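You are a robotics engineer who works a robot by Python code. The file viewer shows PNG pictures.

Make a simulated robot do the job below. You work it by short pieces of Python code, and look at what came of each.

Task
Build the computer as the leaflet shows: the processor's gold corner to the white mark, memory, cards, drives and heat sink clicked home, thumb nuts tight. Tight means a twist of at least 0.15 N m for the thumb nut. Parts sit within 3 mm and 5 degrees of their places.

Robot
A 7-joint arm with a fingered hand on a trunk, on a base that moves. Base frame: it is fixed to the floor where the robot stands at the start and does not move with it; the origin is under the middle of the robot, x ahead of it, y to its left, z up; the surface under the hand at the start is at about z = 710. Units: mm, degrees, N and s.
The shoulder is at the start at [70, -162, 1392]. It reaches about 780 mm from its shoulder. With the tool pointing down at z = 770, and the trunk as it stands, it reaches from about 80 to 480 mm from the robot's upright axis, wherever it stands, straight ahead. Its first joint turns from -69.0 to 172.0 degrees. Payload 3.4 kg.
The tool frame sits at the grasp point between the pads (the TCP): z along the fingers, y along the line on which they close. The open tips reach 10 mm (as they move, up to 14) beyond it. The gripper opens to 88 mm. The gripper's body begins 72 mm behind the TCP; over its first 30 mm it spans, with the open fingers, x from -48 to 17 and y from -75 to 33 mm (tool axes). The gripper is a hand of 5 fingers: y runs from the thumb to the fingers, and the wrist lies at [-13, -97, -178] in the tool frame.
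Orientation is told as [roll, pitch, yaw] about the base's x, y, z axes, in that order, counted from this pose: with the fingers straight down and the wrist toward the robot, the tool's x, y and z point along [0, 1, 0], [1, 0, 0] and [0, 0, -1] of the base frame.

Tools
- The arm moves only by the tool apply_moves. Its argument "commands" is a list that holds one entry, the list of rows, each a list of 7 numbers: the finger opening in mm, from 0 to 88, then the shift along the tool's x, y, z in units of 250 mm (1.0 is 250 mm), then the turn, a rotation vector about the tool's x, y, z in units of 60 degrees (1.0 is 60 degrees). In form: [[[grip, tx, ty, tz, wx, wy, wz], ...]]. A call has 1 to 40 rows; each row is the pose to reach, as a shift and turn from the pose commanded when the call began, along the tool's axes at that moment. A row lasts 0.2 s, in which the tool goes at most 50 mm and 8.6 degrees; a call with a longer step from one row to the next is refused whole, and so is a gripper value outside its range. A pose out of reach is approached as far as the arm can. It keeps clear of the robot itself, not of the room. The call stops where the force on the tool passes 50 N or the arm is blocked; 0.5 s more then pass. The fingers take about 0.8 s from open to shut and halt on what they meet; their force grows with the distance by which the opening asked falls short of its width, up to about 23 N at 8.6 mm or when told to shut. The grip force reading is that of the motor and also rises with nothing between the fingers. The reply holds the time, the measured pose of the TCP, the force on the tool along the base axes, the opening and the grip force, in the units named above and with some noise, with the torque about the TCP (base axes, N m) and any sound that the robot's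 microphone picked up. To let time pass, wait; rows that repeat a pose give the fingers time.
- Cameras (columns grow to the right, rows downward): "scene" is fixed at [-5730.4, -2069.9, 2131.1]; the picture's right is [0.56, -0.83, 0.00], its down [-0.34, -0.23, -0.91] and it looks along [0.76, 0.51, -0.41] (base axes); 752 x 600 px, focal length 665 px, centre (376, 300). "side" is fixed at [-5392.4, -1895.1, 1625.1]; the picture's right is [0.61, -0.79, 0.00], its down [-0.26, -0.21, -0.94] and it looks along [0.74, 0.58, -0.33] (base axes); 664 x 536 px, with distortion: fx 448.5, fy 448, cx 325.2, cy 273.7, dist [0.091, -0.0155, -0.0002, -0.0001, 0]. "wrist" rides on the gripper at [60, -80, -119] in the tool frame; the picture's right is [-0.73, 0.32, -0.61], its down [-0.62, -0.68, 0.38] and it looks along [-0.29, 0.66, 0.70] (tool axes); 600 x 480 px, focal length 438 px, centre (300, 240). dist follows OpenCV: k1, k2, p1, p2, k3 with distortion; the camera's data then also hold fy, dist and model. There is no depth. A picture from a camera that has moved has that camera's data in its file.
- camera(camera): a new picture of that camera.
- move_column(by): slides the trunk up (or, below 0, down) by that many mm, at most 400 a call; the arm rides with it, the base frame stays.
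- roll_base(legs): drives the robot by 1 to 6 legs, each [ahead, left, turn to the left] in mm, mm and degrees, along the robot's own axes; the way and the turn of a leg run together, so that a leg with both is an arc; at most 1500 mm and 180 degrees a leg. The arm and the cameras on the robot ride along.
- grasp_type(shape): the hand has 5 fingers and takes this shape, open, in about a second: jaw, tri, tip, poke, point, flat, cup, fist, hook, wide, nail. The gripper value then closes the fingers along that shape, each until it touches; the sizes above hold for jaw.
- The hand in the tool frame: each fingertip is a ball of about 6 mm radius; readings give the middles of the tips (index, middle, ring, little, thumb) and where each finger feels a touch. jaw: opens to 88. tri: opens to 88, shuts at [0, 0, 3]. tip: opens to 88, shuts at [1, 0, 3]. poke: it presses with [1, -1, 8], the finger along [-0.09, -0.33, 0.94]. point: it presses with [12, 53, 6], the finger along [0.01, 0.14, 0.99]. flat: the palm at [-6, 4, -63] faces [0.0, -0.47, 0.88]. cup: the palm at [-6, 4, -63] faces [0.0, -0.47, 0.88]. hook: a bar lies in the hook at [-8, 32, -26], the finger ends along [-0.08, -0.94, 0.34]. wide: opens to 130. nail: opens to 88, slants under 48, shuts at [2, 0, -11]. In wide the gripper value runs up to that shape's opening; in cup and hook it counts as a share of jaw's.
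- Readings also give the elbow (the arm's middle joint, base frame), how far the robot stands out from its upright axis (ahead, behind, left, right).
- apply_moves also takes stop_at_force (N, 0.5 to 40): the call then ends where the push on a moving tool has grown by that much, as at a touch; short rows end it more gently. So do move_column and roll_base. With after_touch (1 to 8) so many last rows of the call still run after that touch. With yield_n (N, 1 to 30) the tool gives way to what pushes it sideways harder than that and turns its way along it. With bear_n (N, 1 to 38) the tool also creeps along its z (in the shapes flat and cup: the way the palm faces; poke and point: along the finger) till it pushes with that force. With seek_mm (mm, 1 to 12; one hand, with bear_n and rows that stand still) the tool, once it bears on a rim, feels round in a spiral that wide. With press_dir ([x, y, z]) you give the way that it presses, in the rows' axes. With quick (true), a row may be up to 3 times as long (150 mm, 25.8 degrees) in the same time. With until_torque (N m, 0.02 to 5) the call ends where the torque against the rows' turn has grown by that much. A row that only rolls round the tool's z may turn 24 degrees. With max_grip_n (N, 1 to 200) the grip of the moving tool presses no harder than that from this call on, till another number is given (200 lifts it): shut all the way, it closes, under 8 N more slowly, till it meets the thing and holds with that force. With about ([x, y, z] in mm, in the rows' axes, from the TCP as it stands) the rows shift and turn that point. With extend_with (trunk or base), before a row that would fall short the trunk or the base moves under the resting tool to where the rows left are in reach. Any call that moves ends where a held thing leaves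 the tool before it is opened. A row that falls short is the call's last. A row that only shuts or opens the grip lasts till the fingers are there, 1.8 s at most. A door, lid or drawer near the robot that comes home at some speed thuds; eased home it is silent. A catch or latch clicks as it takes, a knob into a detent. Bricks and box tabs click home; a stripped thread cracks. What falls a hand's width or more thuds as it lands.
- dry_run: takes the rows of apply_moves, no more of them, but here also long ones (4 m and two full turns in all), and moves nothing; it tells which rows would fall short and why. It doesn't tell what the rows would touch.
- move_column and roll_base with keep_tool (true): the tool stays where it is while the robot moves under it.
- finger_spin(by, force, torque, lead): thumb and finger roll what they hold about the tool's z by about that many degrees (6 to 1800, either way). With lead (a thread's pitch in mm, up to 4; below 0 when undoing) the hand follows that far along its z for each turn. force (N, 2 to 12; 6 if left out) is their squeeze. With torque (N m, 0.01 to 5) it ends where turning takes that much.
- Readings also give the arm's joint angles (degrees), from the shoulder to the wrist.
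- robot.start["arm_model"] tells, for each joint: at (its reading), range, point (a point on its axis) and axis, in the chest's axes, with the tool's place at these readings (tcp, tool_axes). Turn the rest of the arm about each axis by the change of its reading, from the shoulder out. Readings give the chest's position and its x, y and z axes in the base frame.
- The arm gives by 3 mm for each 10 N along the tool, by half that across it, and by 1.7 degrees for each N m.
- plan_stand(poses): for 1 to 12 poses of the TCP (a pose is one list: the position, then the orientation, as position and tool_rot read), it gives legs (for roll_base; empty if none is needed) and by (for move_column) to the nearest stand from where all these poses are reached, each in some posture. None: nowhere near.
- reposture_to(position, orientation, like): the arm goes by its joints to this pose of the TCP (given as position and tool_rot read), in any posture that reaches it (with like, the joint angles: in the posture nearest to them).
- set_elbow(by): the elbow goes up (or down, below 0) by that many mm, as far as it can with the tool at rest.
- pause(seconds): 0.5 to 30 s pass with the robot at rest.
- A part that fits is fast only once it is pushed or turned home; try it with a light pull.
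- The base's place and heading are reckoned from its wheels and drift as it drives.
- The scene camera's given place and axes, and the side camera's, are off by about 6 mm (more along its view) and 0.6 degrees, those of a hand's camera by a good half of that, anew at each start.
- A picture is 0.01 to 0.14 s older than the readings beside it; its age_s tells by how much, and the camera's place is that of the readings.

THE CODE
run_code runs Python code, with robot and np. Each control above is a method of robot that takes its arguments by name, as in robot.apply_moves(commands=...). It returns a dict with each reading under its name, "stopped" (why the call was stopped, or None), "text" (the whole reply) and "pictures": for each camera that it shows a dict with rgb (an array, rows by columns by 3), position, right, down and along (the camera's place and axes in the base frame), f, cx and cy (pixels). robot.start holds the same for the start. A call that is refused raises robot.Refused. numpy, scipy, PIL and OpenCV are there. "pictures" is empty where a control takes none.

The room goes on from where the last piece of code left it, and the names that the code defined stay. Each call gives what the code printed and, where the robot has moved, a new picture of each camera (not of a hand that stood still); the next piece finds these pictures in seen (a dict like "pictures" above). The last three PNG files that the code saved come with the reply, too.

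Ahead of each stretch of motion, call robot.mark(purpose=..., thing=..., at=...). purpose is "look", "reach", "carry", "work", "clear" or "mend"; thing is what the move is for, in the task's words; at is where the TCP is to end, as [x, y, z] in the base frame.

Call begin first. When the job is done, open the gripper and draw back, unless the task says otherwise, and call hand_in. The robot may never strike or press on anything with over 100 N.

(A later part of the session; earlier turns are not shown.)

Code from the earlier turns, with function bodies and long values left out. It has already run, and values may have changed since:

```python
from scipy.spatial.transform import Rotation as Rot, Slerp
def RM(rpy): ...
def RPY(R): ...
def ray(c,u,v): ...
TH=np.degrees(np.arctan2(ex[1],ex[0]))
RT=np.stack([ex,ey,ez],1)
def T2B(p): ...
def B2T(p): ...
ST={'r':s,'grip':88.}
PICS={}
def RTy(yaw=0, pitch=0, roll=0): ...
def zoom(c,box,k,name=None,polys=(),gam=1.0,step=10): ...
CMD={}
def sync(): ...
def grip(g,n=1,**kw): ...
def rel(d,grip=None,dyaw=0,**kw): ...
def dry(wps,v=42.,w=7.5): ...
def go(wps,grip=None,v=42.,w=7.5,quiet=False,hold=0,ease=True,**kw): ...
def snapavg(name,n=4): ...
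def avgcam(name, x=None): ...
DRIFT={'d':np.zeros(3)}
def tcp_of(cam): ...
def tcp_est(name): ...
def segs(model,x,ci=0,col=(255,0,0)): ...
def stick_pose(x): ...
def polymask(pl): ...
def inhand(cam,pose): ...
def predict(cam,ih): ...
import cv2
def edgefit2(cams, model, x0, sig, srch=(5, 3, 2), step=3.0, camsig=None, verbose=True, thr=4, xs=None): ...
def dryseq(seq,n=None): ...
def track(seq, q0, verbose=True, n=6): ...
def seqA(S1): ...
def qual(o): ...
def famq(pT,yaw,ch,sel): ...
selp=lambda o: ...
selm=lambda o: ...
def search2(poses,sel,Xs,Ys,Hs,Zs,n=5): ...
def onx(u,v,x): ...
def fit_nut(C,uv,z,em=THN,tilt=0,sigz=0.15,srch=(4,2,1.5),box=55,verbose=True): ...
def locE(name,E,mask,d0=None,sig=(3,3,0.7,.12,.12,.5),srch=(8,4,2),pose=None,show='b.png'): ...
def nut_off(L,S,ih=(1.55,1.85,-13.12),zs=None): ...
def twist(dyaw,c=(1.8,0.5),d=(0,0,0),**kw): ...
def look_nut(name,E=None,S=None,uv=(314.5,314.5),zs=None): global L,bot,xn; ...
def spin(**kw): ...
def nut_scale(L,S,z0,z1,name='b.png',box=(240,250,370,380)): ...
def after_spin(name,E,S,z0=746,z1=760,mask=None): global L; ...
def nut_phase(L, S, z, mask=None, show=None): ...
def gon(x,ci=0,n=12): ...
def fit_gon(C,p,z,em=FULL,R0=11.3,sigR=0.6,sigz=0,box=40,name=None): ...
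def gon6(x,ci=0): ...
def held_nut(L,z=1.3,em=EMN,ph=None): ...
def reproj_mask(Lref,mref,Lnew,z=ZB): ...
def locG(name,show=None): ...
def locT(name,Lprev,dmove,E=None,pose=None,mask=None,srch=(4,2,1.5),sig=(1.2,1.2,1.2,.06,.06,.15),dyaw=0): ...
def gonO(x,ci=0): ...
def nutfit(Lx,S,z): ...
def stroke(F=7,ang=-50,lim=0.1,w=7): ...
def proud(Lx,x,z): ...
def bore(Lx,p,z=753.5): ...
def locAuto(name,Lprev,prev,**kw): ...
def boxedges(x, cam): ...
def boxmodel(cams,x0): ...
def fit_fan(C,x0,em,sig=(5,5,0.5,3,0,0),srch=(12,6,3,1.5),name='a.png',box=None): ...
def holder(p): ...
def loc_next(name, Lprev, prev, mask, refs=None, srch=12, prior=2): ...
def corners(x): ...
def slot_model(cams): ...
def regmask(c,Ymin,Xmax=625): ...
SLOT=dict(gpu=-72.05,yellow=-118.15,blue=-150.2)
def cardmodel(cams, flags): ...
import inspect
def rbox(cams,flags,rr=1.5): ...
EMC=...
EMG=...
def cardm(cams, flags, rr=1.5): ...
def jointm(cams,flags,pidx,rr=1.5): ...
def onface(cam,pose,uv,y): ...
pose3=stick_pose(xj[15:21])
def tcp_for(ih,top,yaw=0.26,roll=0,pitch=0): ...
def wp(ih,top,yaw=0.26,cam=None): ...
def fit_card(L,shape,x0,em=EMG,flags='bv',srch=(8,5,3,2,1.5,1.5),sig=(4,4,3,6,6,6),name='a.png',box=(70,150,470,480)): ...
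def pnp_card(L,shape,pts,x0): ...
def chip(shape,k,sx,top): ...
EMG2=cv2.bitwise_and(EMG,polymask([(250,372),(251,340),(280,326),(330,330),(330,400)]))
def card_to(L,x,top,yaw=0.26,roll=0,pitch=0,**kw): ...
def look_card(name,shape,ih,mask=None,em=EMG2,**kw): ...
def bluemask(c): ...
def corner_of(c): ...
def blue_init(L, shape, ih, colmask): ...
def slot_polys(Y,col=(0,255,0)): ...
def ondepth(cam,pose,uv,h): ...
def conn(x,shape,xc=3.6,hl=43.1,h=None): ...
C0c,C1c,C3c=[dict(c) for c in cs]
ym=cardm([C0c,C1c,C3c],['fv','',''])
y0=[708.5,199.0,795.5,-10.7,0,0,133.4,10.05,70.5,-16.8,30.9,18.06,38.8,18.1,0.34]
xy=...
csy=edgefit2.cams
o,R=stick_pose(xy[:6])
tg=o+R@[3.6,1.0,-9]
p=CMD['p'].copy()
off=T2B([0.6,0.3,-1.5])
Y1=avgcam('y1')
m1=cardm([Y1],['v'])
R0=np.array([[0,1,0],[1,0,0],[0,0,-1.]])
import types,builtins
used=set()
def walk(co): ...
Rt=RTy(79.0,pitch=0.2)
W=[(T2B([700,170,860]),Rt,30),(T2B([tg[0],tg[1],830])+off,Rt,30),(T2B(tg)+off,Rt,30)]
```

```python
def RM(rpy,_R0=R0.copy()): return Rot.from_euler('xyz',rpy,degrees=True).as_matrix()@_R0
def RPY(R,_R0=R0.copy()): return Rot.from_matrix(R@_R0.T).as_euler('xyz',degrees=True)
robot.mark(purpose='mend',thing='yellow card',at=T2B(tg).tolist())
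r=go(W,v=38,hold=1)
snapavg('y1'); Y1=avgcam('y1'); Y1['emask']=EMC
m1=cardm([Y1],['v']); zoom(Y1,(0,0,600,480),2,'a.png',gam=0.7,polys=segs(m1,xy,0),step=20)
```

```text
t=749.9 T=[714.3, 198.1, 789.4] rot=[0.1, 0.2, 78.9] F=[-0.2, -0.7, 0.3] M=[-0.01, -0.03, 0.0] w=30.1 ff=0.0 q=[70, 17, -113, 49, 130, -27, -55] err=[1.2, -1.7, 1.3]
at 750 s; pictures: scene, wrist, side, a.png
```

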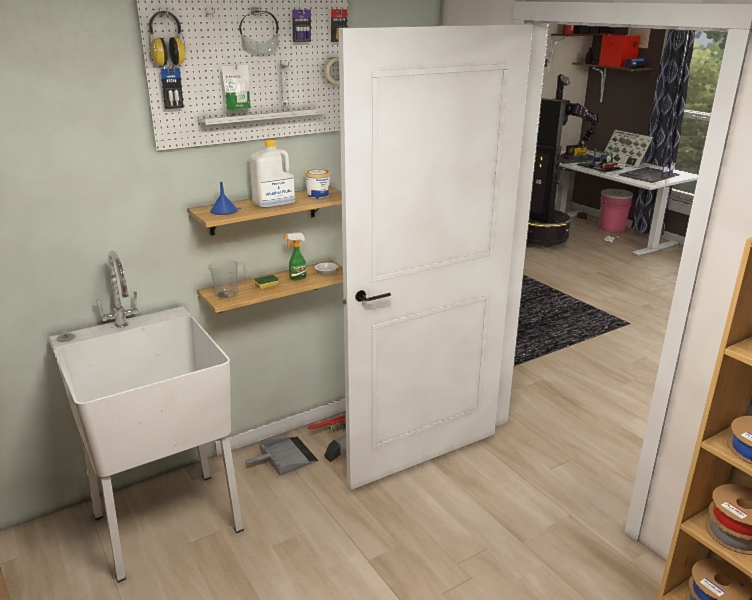

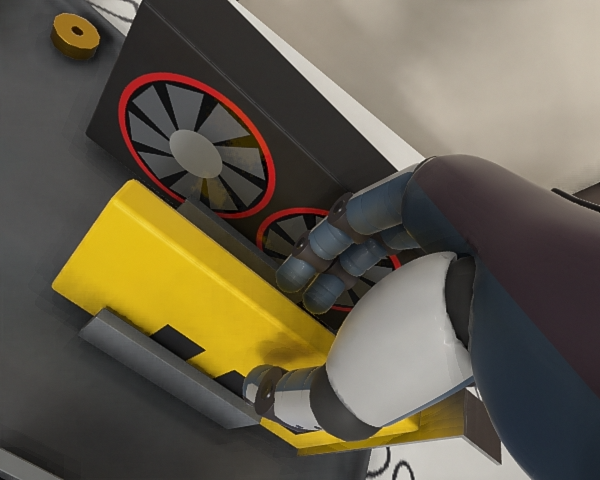

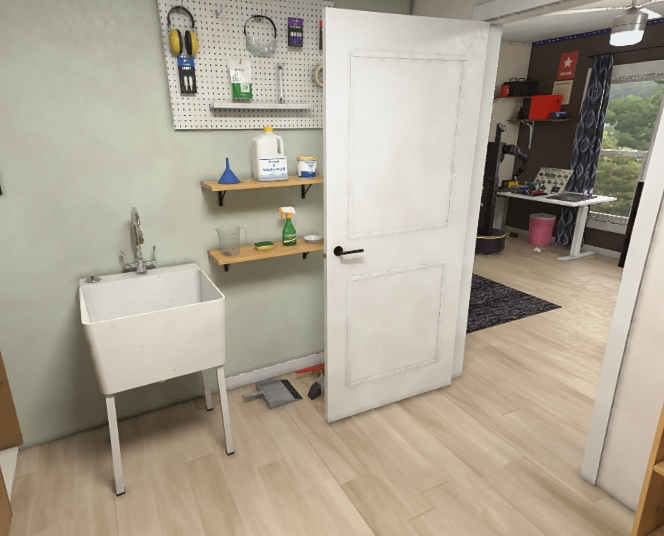

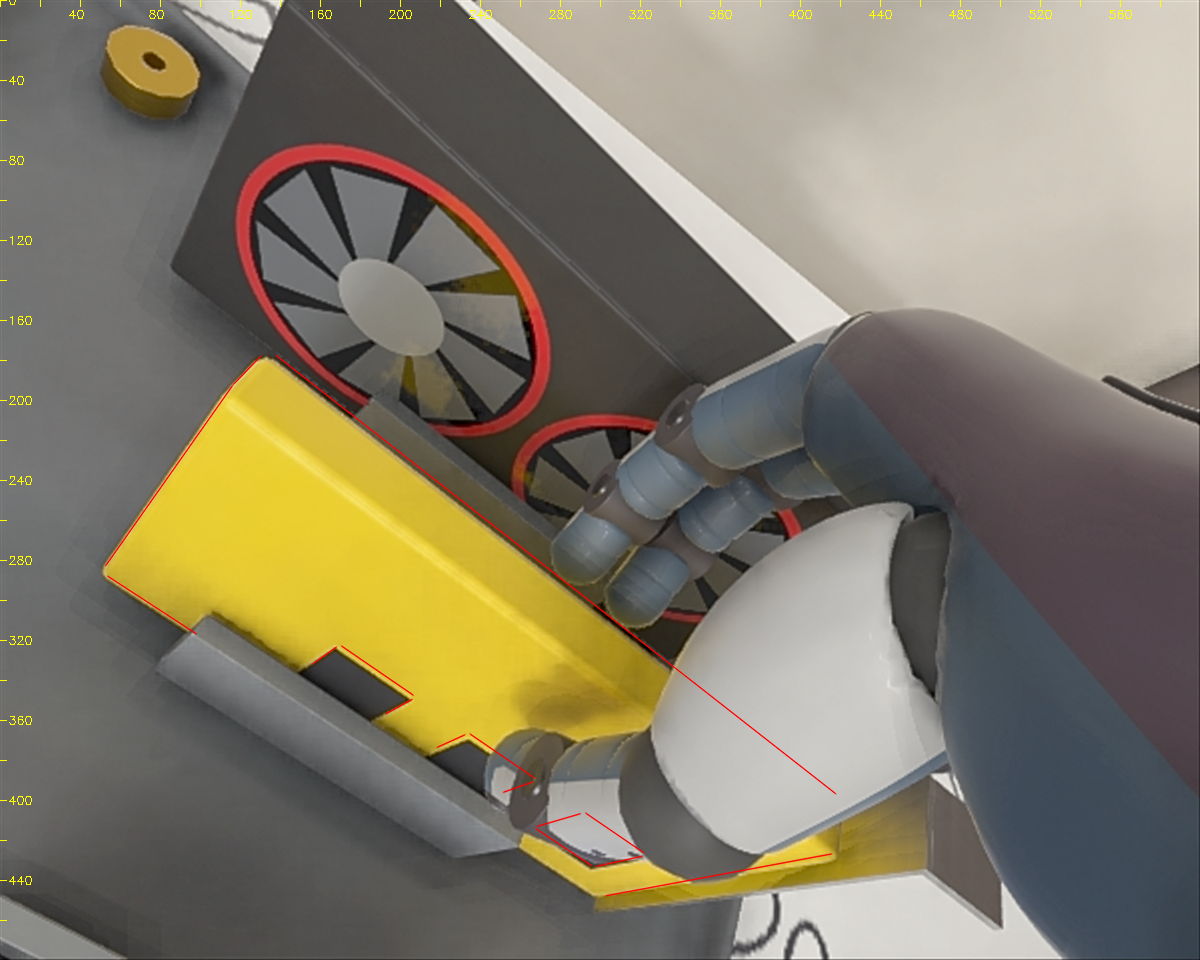

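```python
def cardm(cams,flags,rr=1.5):
    # x: pose(6), L,T,H, chip x0, pitch, w, ztop, h, protrusion, [dz of 2nd and 3rd chip]
    base=rbox(cams,flags,rr)
    def m(x,ci=0):
        o,R=stick_pose(x[:6]); E=[]; x0,pt,w,z0,h,pr=x[9:15]; y=-x[7]/2-pr; f=flags[ci]; dz=[0,*x[15:17]] if len(x)>=17 else [0,0,0]
        for k in range(3):
            a,b=x0+k*pt-w/2,x0+k*pt+w/2; zt=z0+dz[k]; hh=(h-1 if 'b' in f or k==2 else 11)
            E+=[([a+.5,y+pr,-zt],[b-.5,y+pr,-zt]),([a,y+pr*0.3,-zt-1],[a,y+pr*0.3,-zt-hh]),([b,y,-zt-1],[b,y,-zt-hh])]
            if 'b' in f or k==2: E+=[([a+.5,y,-zt-h],[b-.5,y,-zt-h])]
        return np.concatenate([base(x,ci),(o+np.array(E,float)@R.T)@RT.T])
    return m
def fit_card(L,shape,x0,em=EMG2,flags='bv',srch=(8,5,3,2,1.5,1.5),sig=(4,4,3,6,6,6),name='a.png',box=(40,150,470,480)):
    L['emask']=em; m=cardm([L],[flags]); x=edgefit2([L],m,[*x0,*shape],[*sig]+[0]*len(shape),srch=srch,step=2,verbose=False)
    zoom(L,box,3,name,gam=0.7,polys=segs(m,x,0),step=20)
    ih=inhand(L,stick_pose(x[:6])); print('card',x[:6].round(2),'in hand',ih[0].round(2), Rot.from_matrix(np.diag([-1,1,-1])@ih[1]).as_euler('ZYX',degrees=True).round(2)); return x[:6],ih
cams4=[C0c,C1c,C3c,Y1]; ym=cardm(cams4,['fv','','','fv'])
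xy=edgefit2(cams4,ym,[*xy[:15],2,0],[3,3,3,1,2,1,2,0.1,3,2,0.5,0.2,3,0.3,0.1,3,3],srch=(4,3,2,1.5,1.5),step=2,camsig=[.35,.35,.35,.05,.05,.05]); csy=edgefit2.cams
YEL=xy[6:].copy(); zoom(csy[3],(40,150,520,480),3,'a.png',gam=0.7,polys=segs(ym,xy,3),step=20)
IHy=inhand(csy[3],stick_pose(xy[:6])); print(IHy[0].round(2), Rot.from_matrix(np.diag([-1,1,-1])@IHy[1]).as_euler('ZYX',degrees=True).round(2))
```

```text
edgefit2 [708.58, 198.81, 799.11, -10.76, -2.72, -0.07, 133.86, 10.31, 74.33, -16.83, 31.02, 17.82, 43.56, 17.64, 0.28, 0.25, 0.05] n 878 med 0.02 in 0.96
[[-0.03 -0.17 -0.3  -0.01  0.01 -0.01]
 [-0.02 -0.33  0.12 -0.02  0.01 -0.01]
 [-0.1   0.12  0.08  0.01  0.01  0.  ]
 [ 0.16  0.39  0.09  0.01 -0.03  0.02]]
[ 6.7  -1.32 -8.96] [ 0.4  -0.06 -2.54]
at 750 s; pictures: a.png
```

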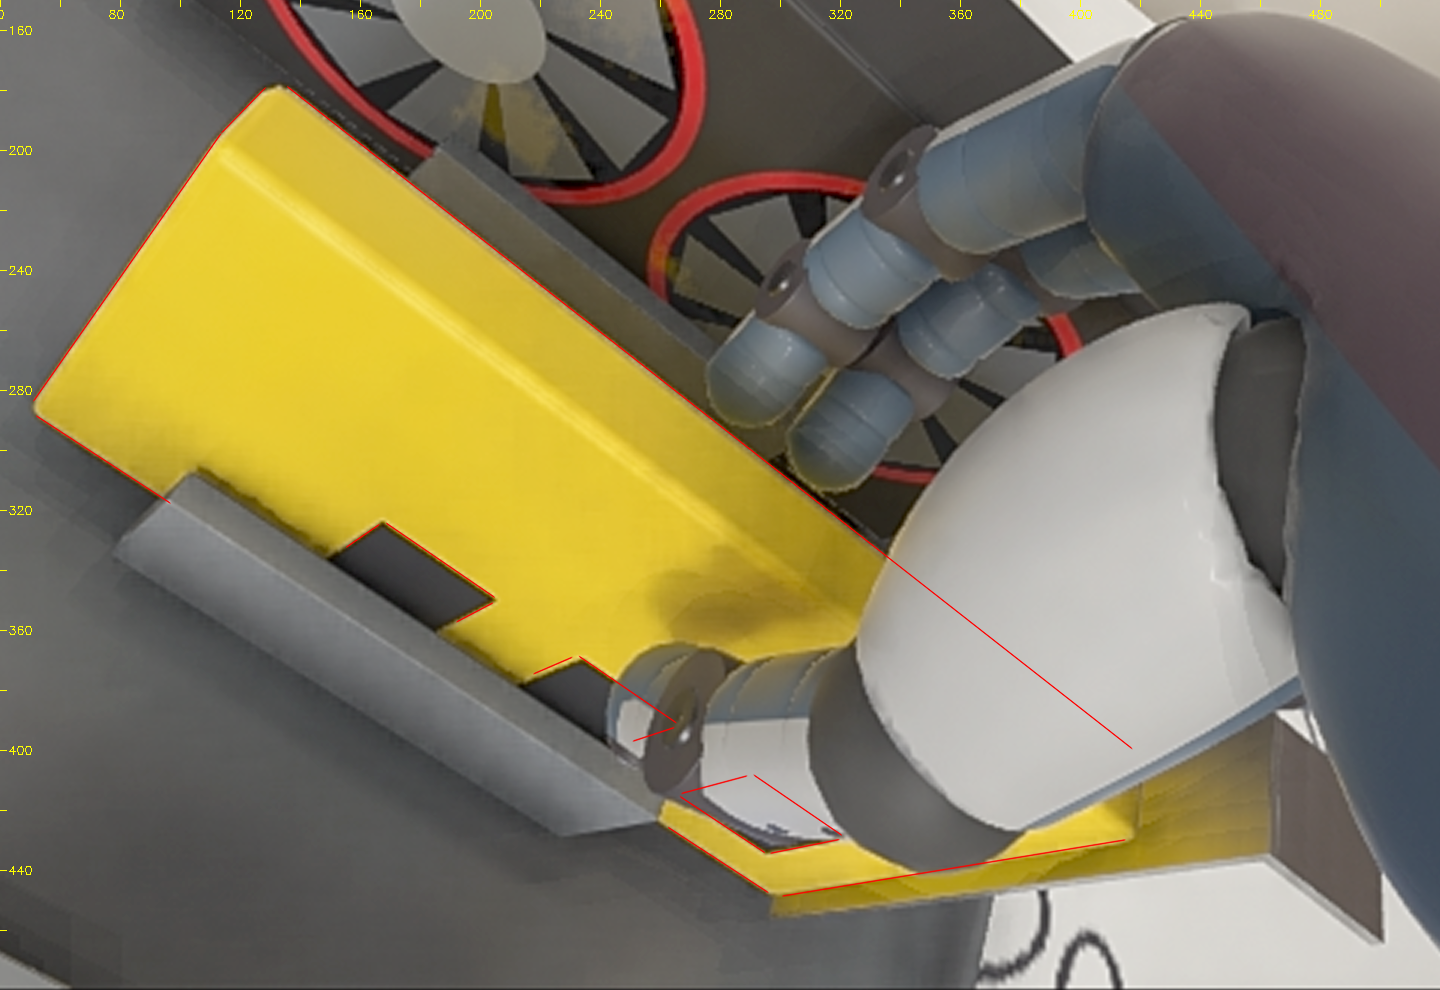

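```python
grip(0,n=2,max_grip_n=9)
robot.mark(purpose='carry',thing='yellow card',at=T2B([565,-117,815]).tolist())
r=rel([0,0,50],v=14,hold=1)
snapavg('y2'); Y2=avgcam('y2'); xy2,IHy2=fit_card(Y2,YEL,predict(Y2,IHy))
zoom(Y2,(90,300,300,450),6,'b.png',gam=0.7)
```

```text
t=752.4 T=[715.5, 197.7, 788.4] rot=[0.1, 0.2, 78.9] F=[-0.8, 0.8, -0.5] M=[-0.0, -0.02, 0.04] w=6.3 ff=8.9 q=[70, 17, -113, 48, 130, -27, -55]
   | mean force: [0.04, 0.12, 0.22]
   | touch: [[7.1, 3.7, 4.3], [-8.2, 5.0, 3.1], -, -, [0.8, -7.5, 2.1]]
t=753.7 T=[714.1, 197.9, 839.1] rot=[-0.0, 0.2, 78.9] F=[-0.5, -1.0, -0.1] M=[0.05, -0.01, -0.02] w=7.7 ff=8.7 q=[80, 20, -121, 61, 130, -24, -46] err=[1.0, -1.9, 1.0]
   | touch: [[7.1, 4.0, 3.2], [-7.9, 4.7, 2.9], -, -, [-0.6, -7.9, 2.5]]
card [708.42 198.55 849.9  -11.02  -2.84  -0.73] in hand [ 6.62 -1.43 -9.75] [ 0.1  -0.65 -2.6 ]
at 754 s; pictures: scene, wrist, side, a.png, b.png
```

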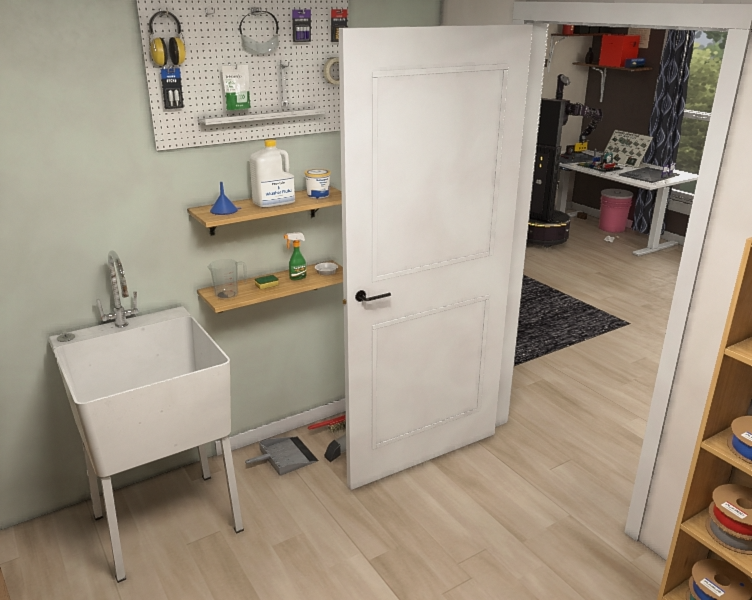

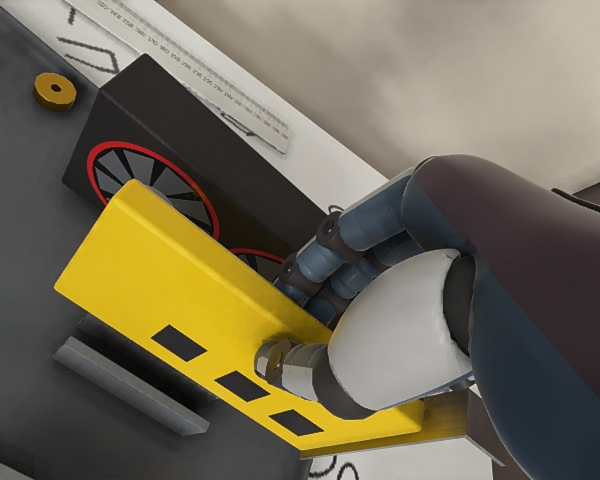

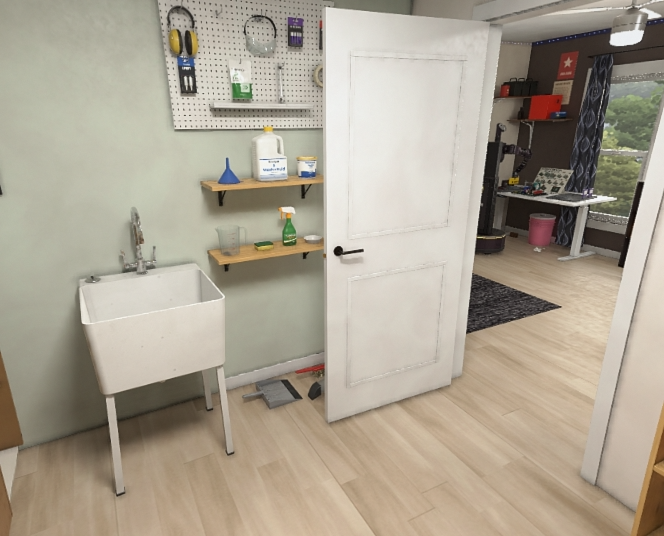

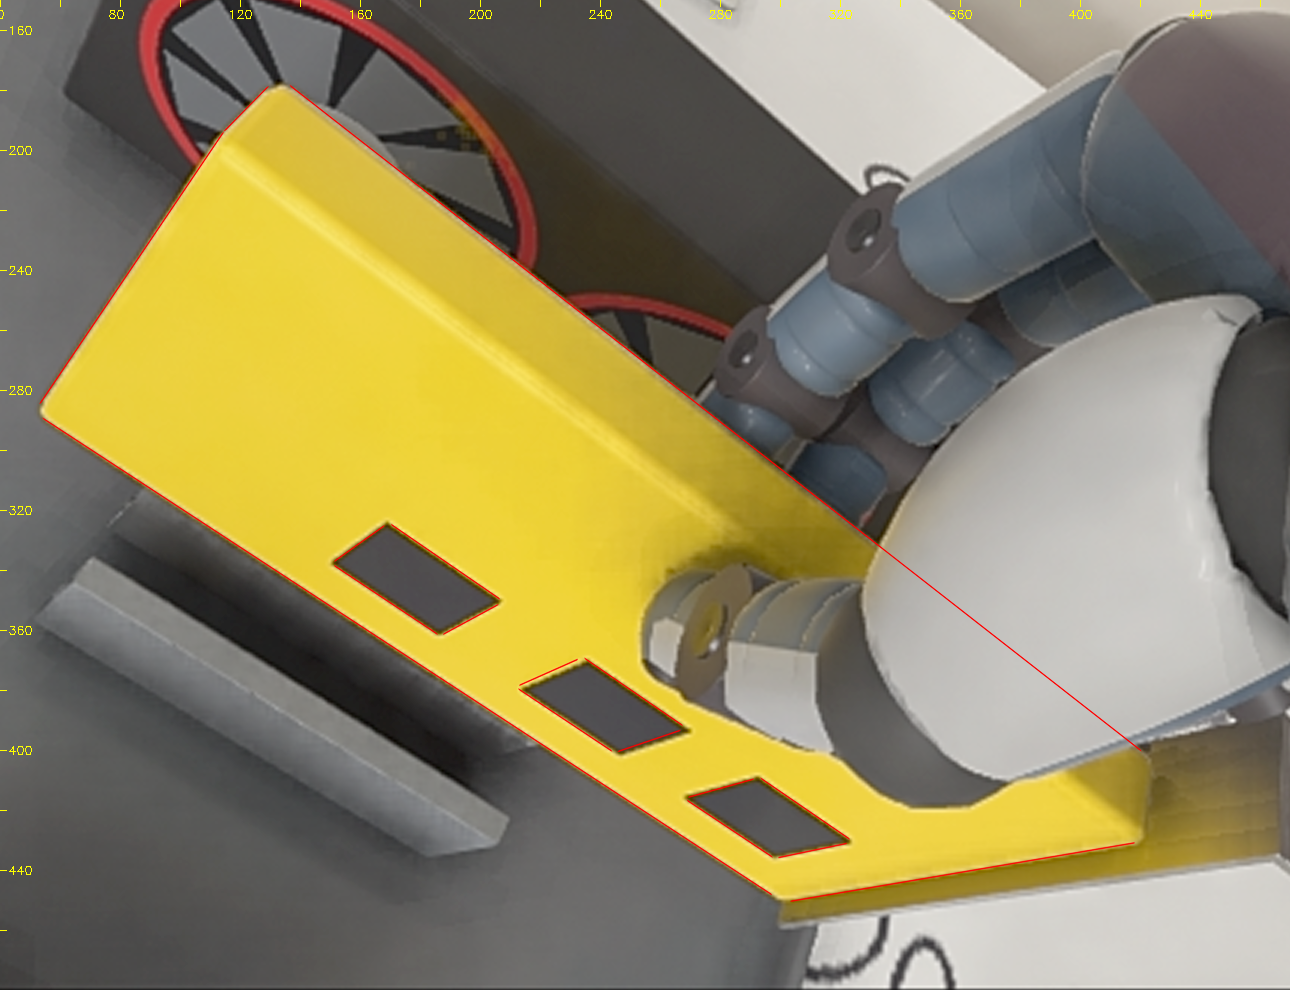

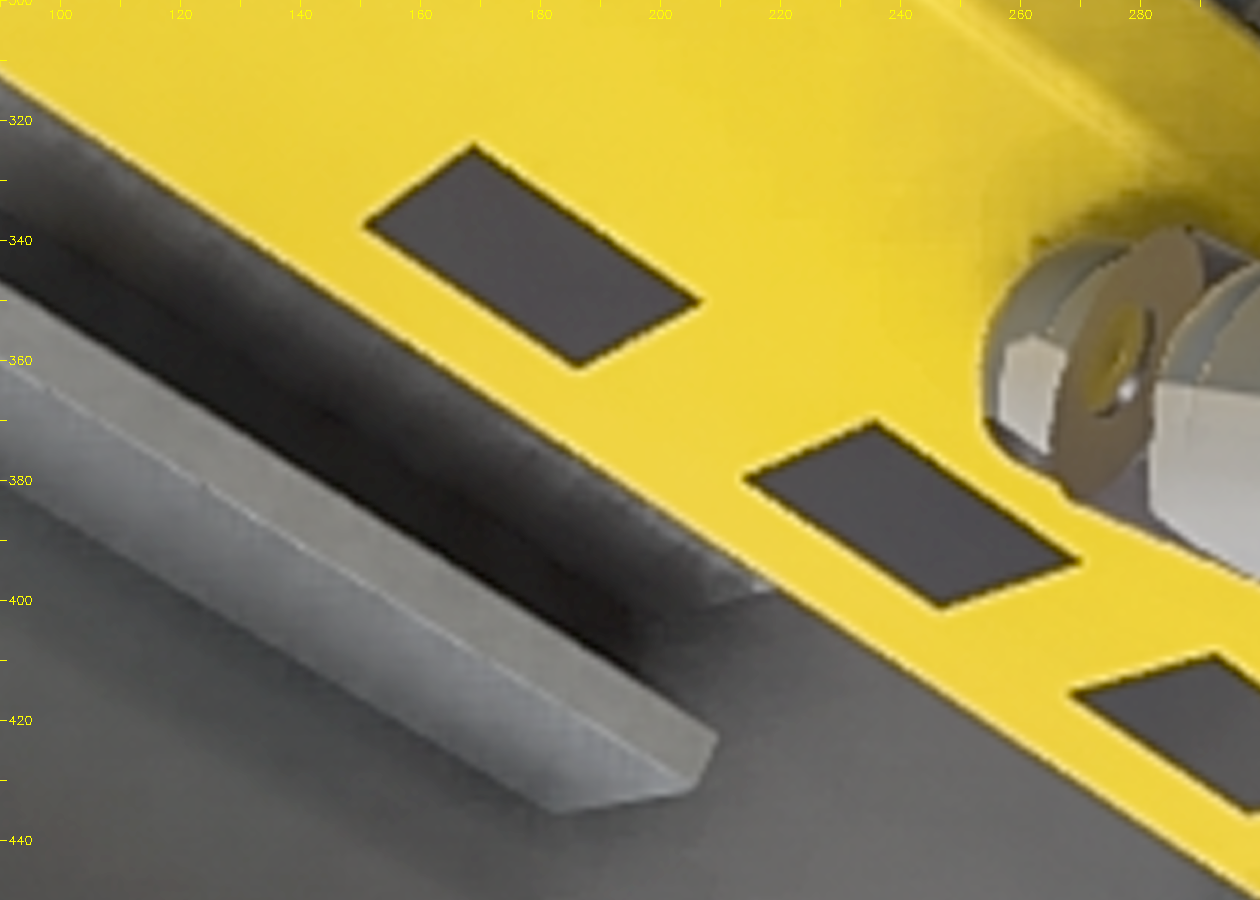

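```python
def cardm(cams,flags,rr=1.5):
    # x: pose(6), L,T,H, chip x0, pitch, w, ztop, h, protrusion, [dx of middle chip, rounding]
    def m(x,ci=0):
        o,R=stick_pose(x[:6]); E=[]; x0,pt,w,zt,h,pr=x[9:15]; y=-x[7]/2-pr; f=flags[ci]; dx=[0,x[15],0] if len(x)>=17 else [0,0,0]; base=rbox(cams,flags,x[16] if len(x)>=17 else rr)
        for k in range(3):
            a,b=x0+k*pt+dx[k]-w/2,x0+k*pt+dx[k]+w/2; hh=(h-1 if 'b' in f or k==2 else 11)
            E+=[([a+.5,y+pr,-zt],[b-.5,y+pr,-zt]),([a,y+pr*0.3,-zt-1],[a,y+pr*0.3,-zt-hh]),([b,y,-zt-1],[b,y,-zt-hh])]
            if 'b' in f or k==2: E+=[([a+.5,y,-zt-h],[b-.5,y,-zt-h])]
        return np.concatenate([base(x,ci),(o+np.array(E,float)@R.T)@RT.T])
    return m
def jointm(cams,flags,pidx,ns=11):
    cm=cardm(cams,flags)
    def m(x,ci=0):
        k=pidx[ci]; pose=x[:6] if k==0 else x[6+ns+6*(k-1):6+ns+6*k]
        return cm(np.r_[pose,x[6:6+ns]],ci)
    return m
cams5=[C0c,C1c,C3c,Y1,Y2]; jm=jointm(cams5,['fv','','','fv','bv'],[0,0,0,0,1])
y0=np.r_[xy[:15],1.0,1.5,xy2]; y0[7]=12
xyj=edgefit2(cams5,jm,y0,[3,3,3,1,2,1,2,2,3,2,0.5,0.2,3,0.3,0.1,2,0.5,3,3,3,3,3,3],srch=(4,3,2,1.5,1.5),step=2,camsig=[.35,.35,.35,.05,.05,.05]); csy=edgefit2.cams
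YEL=xyj[6:17].copy(); xy2=xyj[17:]; IHy2=inhand(csy[4],stick_pose(xy2)); print(IHy2[0].round(2))
zoom(csy[4],(40,150,520,480),3,'a.png',gam=0.7,polys=segs(jm,xyj,4),step=20)
zoom(csy[4],(400,375,520,480),8,'b.png',gam=0.7); zoom(C3c,(400,375,520,480),8,'c.png',gam=0.7)
```

```text
edgefit2 [708.32, 198.68, 798.52, -10.77, -2.13, -0.13, 133.43, 11.91, 73.62, -16.82, 30.89, 17.82, 42.22, 17.71, 0.3, 0.98, 1.69, 708.14, 198.83, 848.7, -11.13, -2.33, -0.97] n 1382 med 0.01 in 1.0
[[-0.03 -0.16 -0.17 -0.01  0.01 -0.01]
 [-0.01 -0.23 -0.21 -0.02  0.01 -0.01]
 [-0.11  0.19 -0.08  0.01  0.01  0.01]
 [ 0.14  0.2   0.47  0.01 -0.03  0.01]
 [ 0.   -0.    0.02  0.   -0.   -0.  ]]
[ 6.96 -1.2  -8.54]
at 754 s; pictures: a.png, b.png, c.png
```

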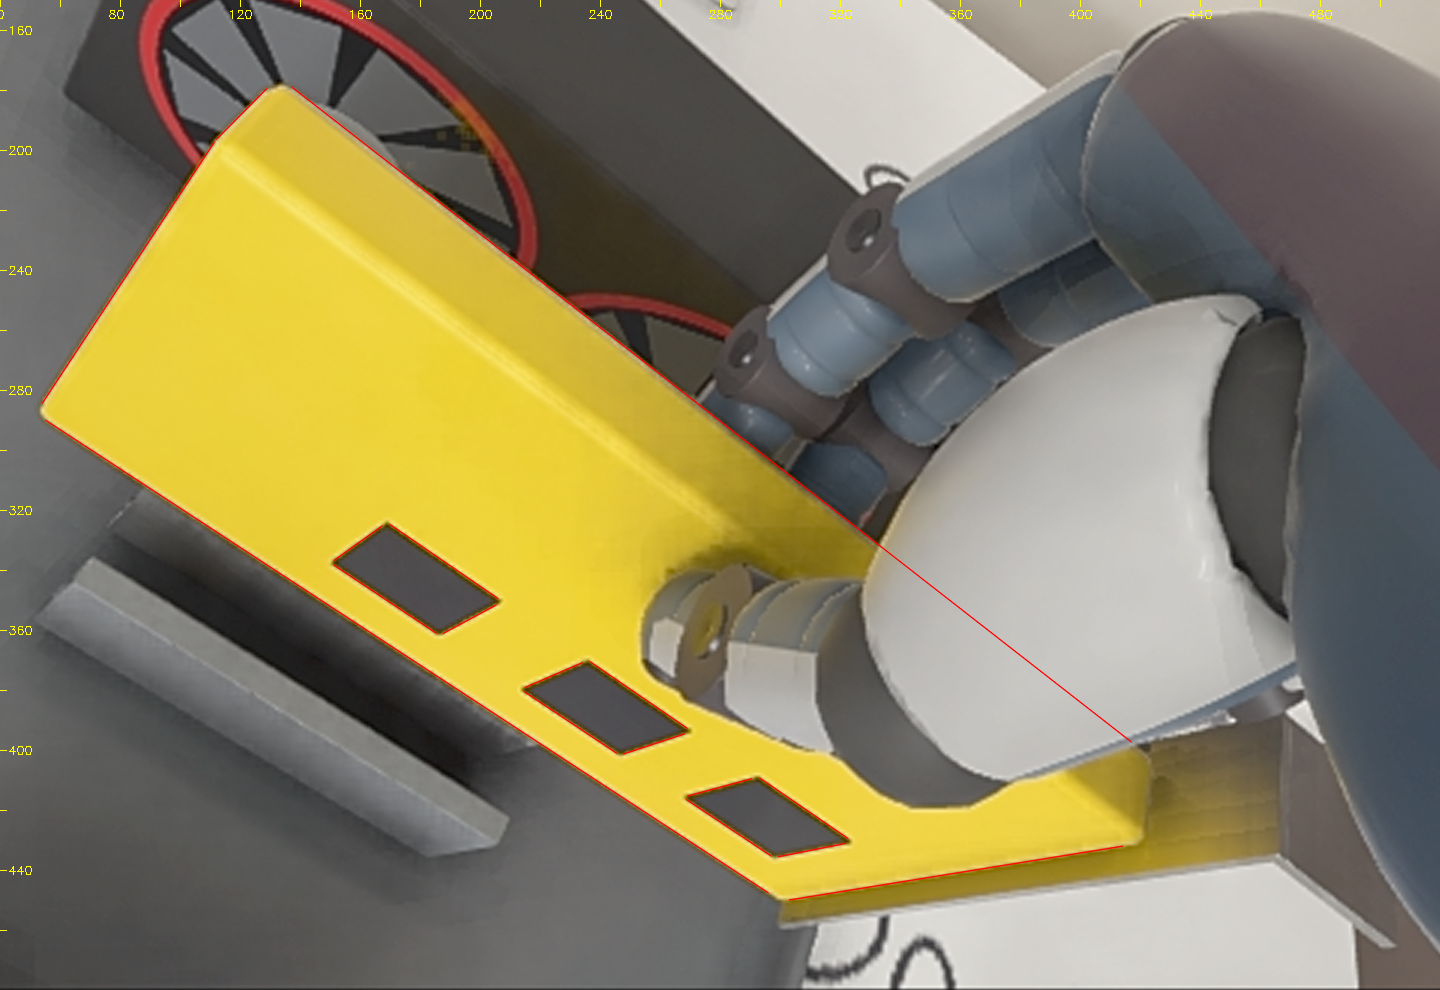

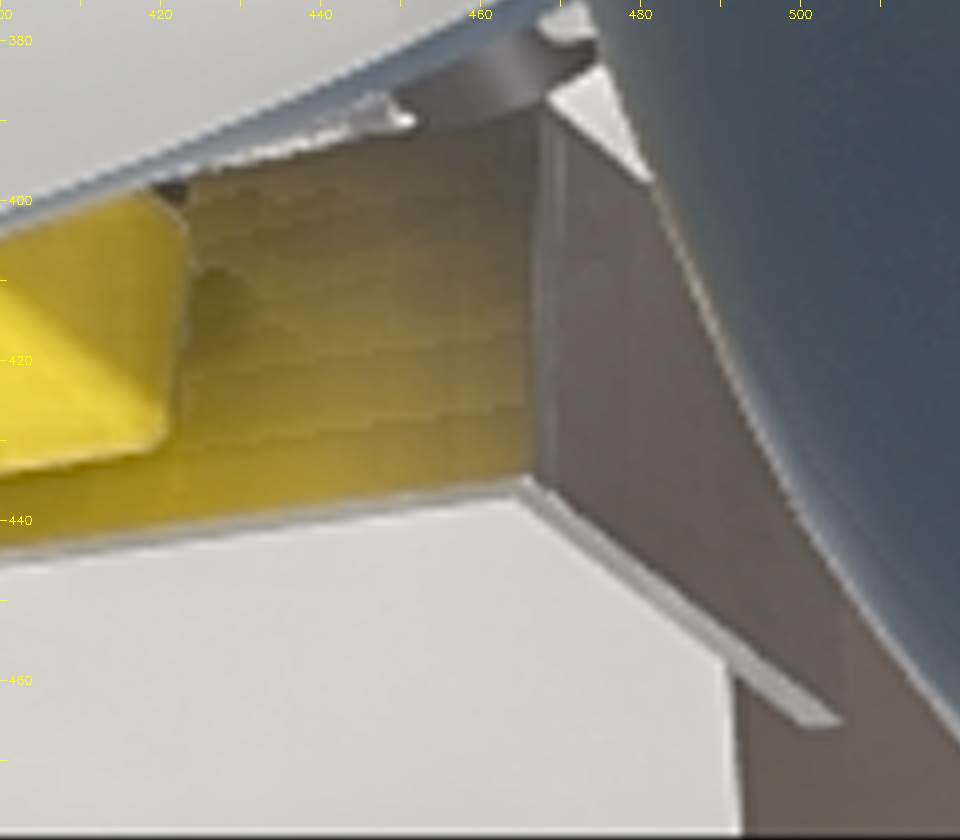

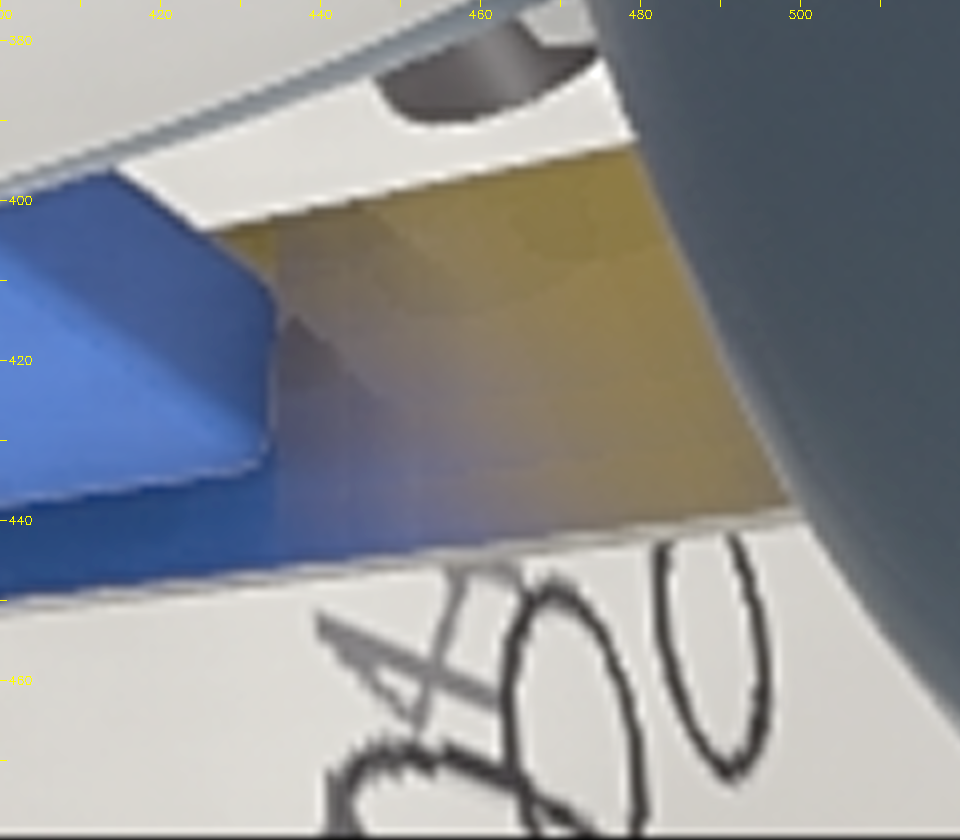

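```python
def onx(cam,pose,uv,x):
    o,R=pose; d=ray(cam,*uv); n=RT@R[:,0]; p0=T2B(o+R@[x,0,0]); P=B2T(cam['position']+d*((p0-cam['position'])@n)/(d@n)); return R.T@(P-o)
py=stick_pose(xy2)
for uv in [(466,434.5),(467.5,388),(400,443),(430,395),(299.5,457)]: print('y',onx(csy[4],py,uv,66.7).round(2))
for uv in [(400,448.5),(497,438.3),(426,403.7),(478,393)]: print('b',onx(C3c,pose3,uv,66.7).round(2))
print(ondepth(csy[4],py,(505.3,465),-18).round(2))
YS=SLOT['yellow']
W=[wp(IHy2,[600,110,850],-6,csy[4]),wp(IHy2,[551,-10,850],0,csy[4]),wp(IHy2,[551,-95,846],0,csy[4]),wp(IHy2,[557.5,YS,829],0,csy[4])]
W[-1]=(W[-1][0]+T2B([2.0,-0.3,-0.5]),W[-1][1]); dry(W)
```

```text
y [66.7  -9.06 18.16]
y [66.7   8.19 18.07]
y [ 66.7   -8.73 -10.67]
y [66.7   8.8   1.33]
y [ 66.7   -8.51 -73.03]
b [ 66.7   -8.46 -16.31]
b [66.7  -8.9  25.44]
b [66.7   8.48 -5.59]
b [66.7   8.6  18.09]
[88.61 -8.87 18.  ]
every row is in reach
at 754 s; pictures: scene, wrist, side
```

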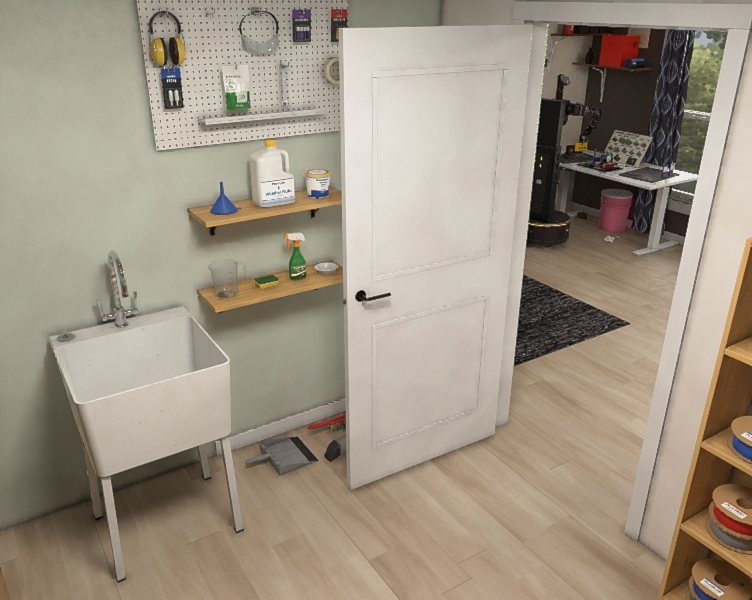

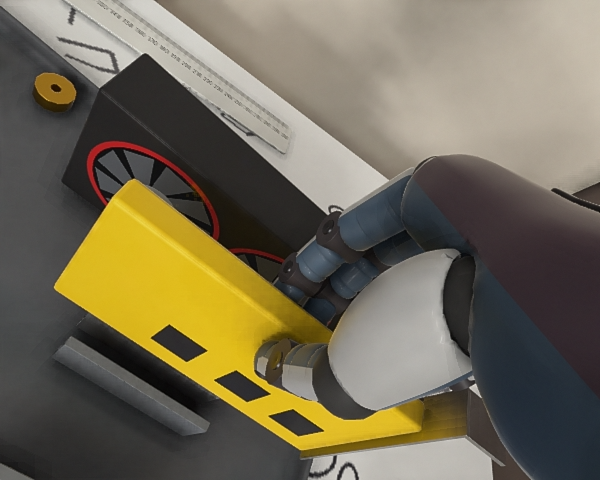

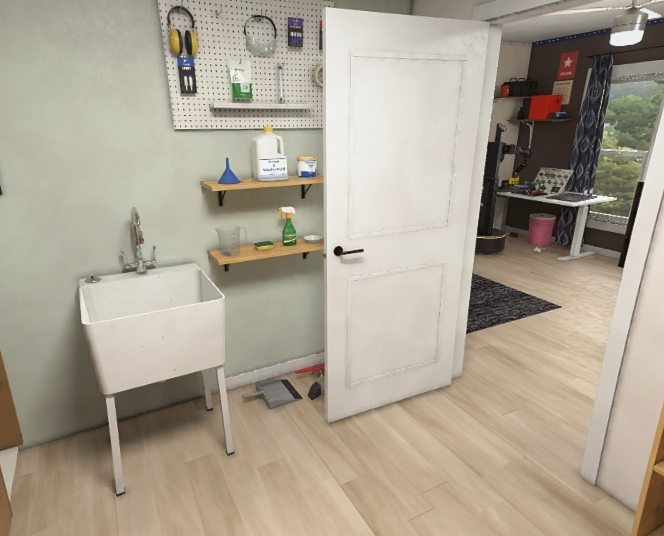

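```python
r=go(W,v=32,hold=2)
MKY=cv2.bitwise_and(EMG,polymask([(42,288),(125,168),(150,168),(440,395),(520,375),(520,480),(300,480),(290,460)]))
def look_card(name,shape,ih,mask=None,em=EMG2,**kw):
    snapavg(name); c=PICS[name]; im=c['rgb'].astype(int)
    col=(((im[...,2]>im[...,0]+45)&(im[...,2]>im[...,1]+25))|((im[...,0]>im[...,2]+70)&(im[...,1]>im[...,2]+60))).astype(np.uint8)
    mk=cv2.bitwise_and(MKY if mask is None else mask,255-255*cv2.dilate(cv2.morphologyEx(col,cv2.MORPH_OPEN,np.ones((5,5),np.uint8)),np.ones((7,7),np.uint8)))
    L=loc_next(name,None,None,mk); DRIFT['d']=np.r_[(B2T(tcp_of(L)[0])-B2T(tcp_est(name)[0]))[:2],0]
    x,ih=fit_card(L,shape,predict(L,ih),em=em,**kw); return L,x,ih
Ly3,xy3,IHy3=look_card('y3',YEL,IHy2); print(conn(xy3,YEL).round(2))
zoom(Ly3,(70,280,300,445),5,'b.png',gam=0.7,polys=slot_polys(YS))
```

```text
t=757.1 T=[566.8, -116.2, 822.3] rot=[1.0, -2.2, 90.2] F=[-0.5, 0.7, -1.1] M=[0.03, 0.01, -0.01] w=6.7 ff=9.2 q=[67, 77, -113, 98, 134, -31, -92] err=[0.4, 0.7, 2.4]
   | mean force: [0.14, 0.09, -1.1]
   | touch: [[6.7, 4.0, 3.6], [-8.5, 3.8, 2.9], -, -, [-0.2, -8.3, 3.2]]
loc y3 n 71 / 71 d [-0.18  1.48 -0.21  0.    0.01 -0.25] res 0.13
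TCP [ 567.99 -114.65  822.34] [ 1.02 -2.19 89.91] drift [ 0.7  2.2 -0.2]
card [ 561.4  -116.5   830.43    0.99    1.11   -0.3 ] in hand [ 6.73 -1.55 -8.03] [ 1.09 -1.28 -1.1 ]
[[ 522.31 -115.55  745.81]
 [ 565.41 -114.8   746.04]
 [ 608.5  -114.05  746.26]]
at 757 s; pictures: scene, wrist, side, a.png, b.png
```

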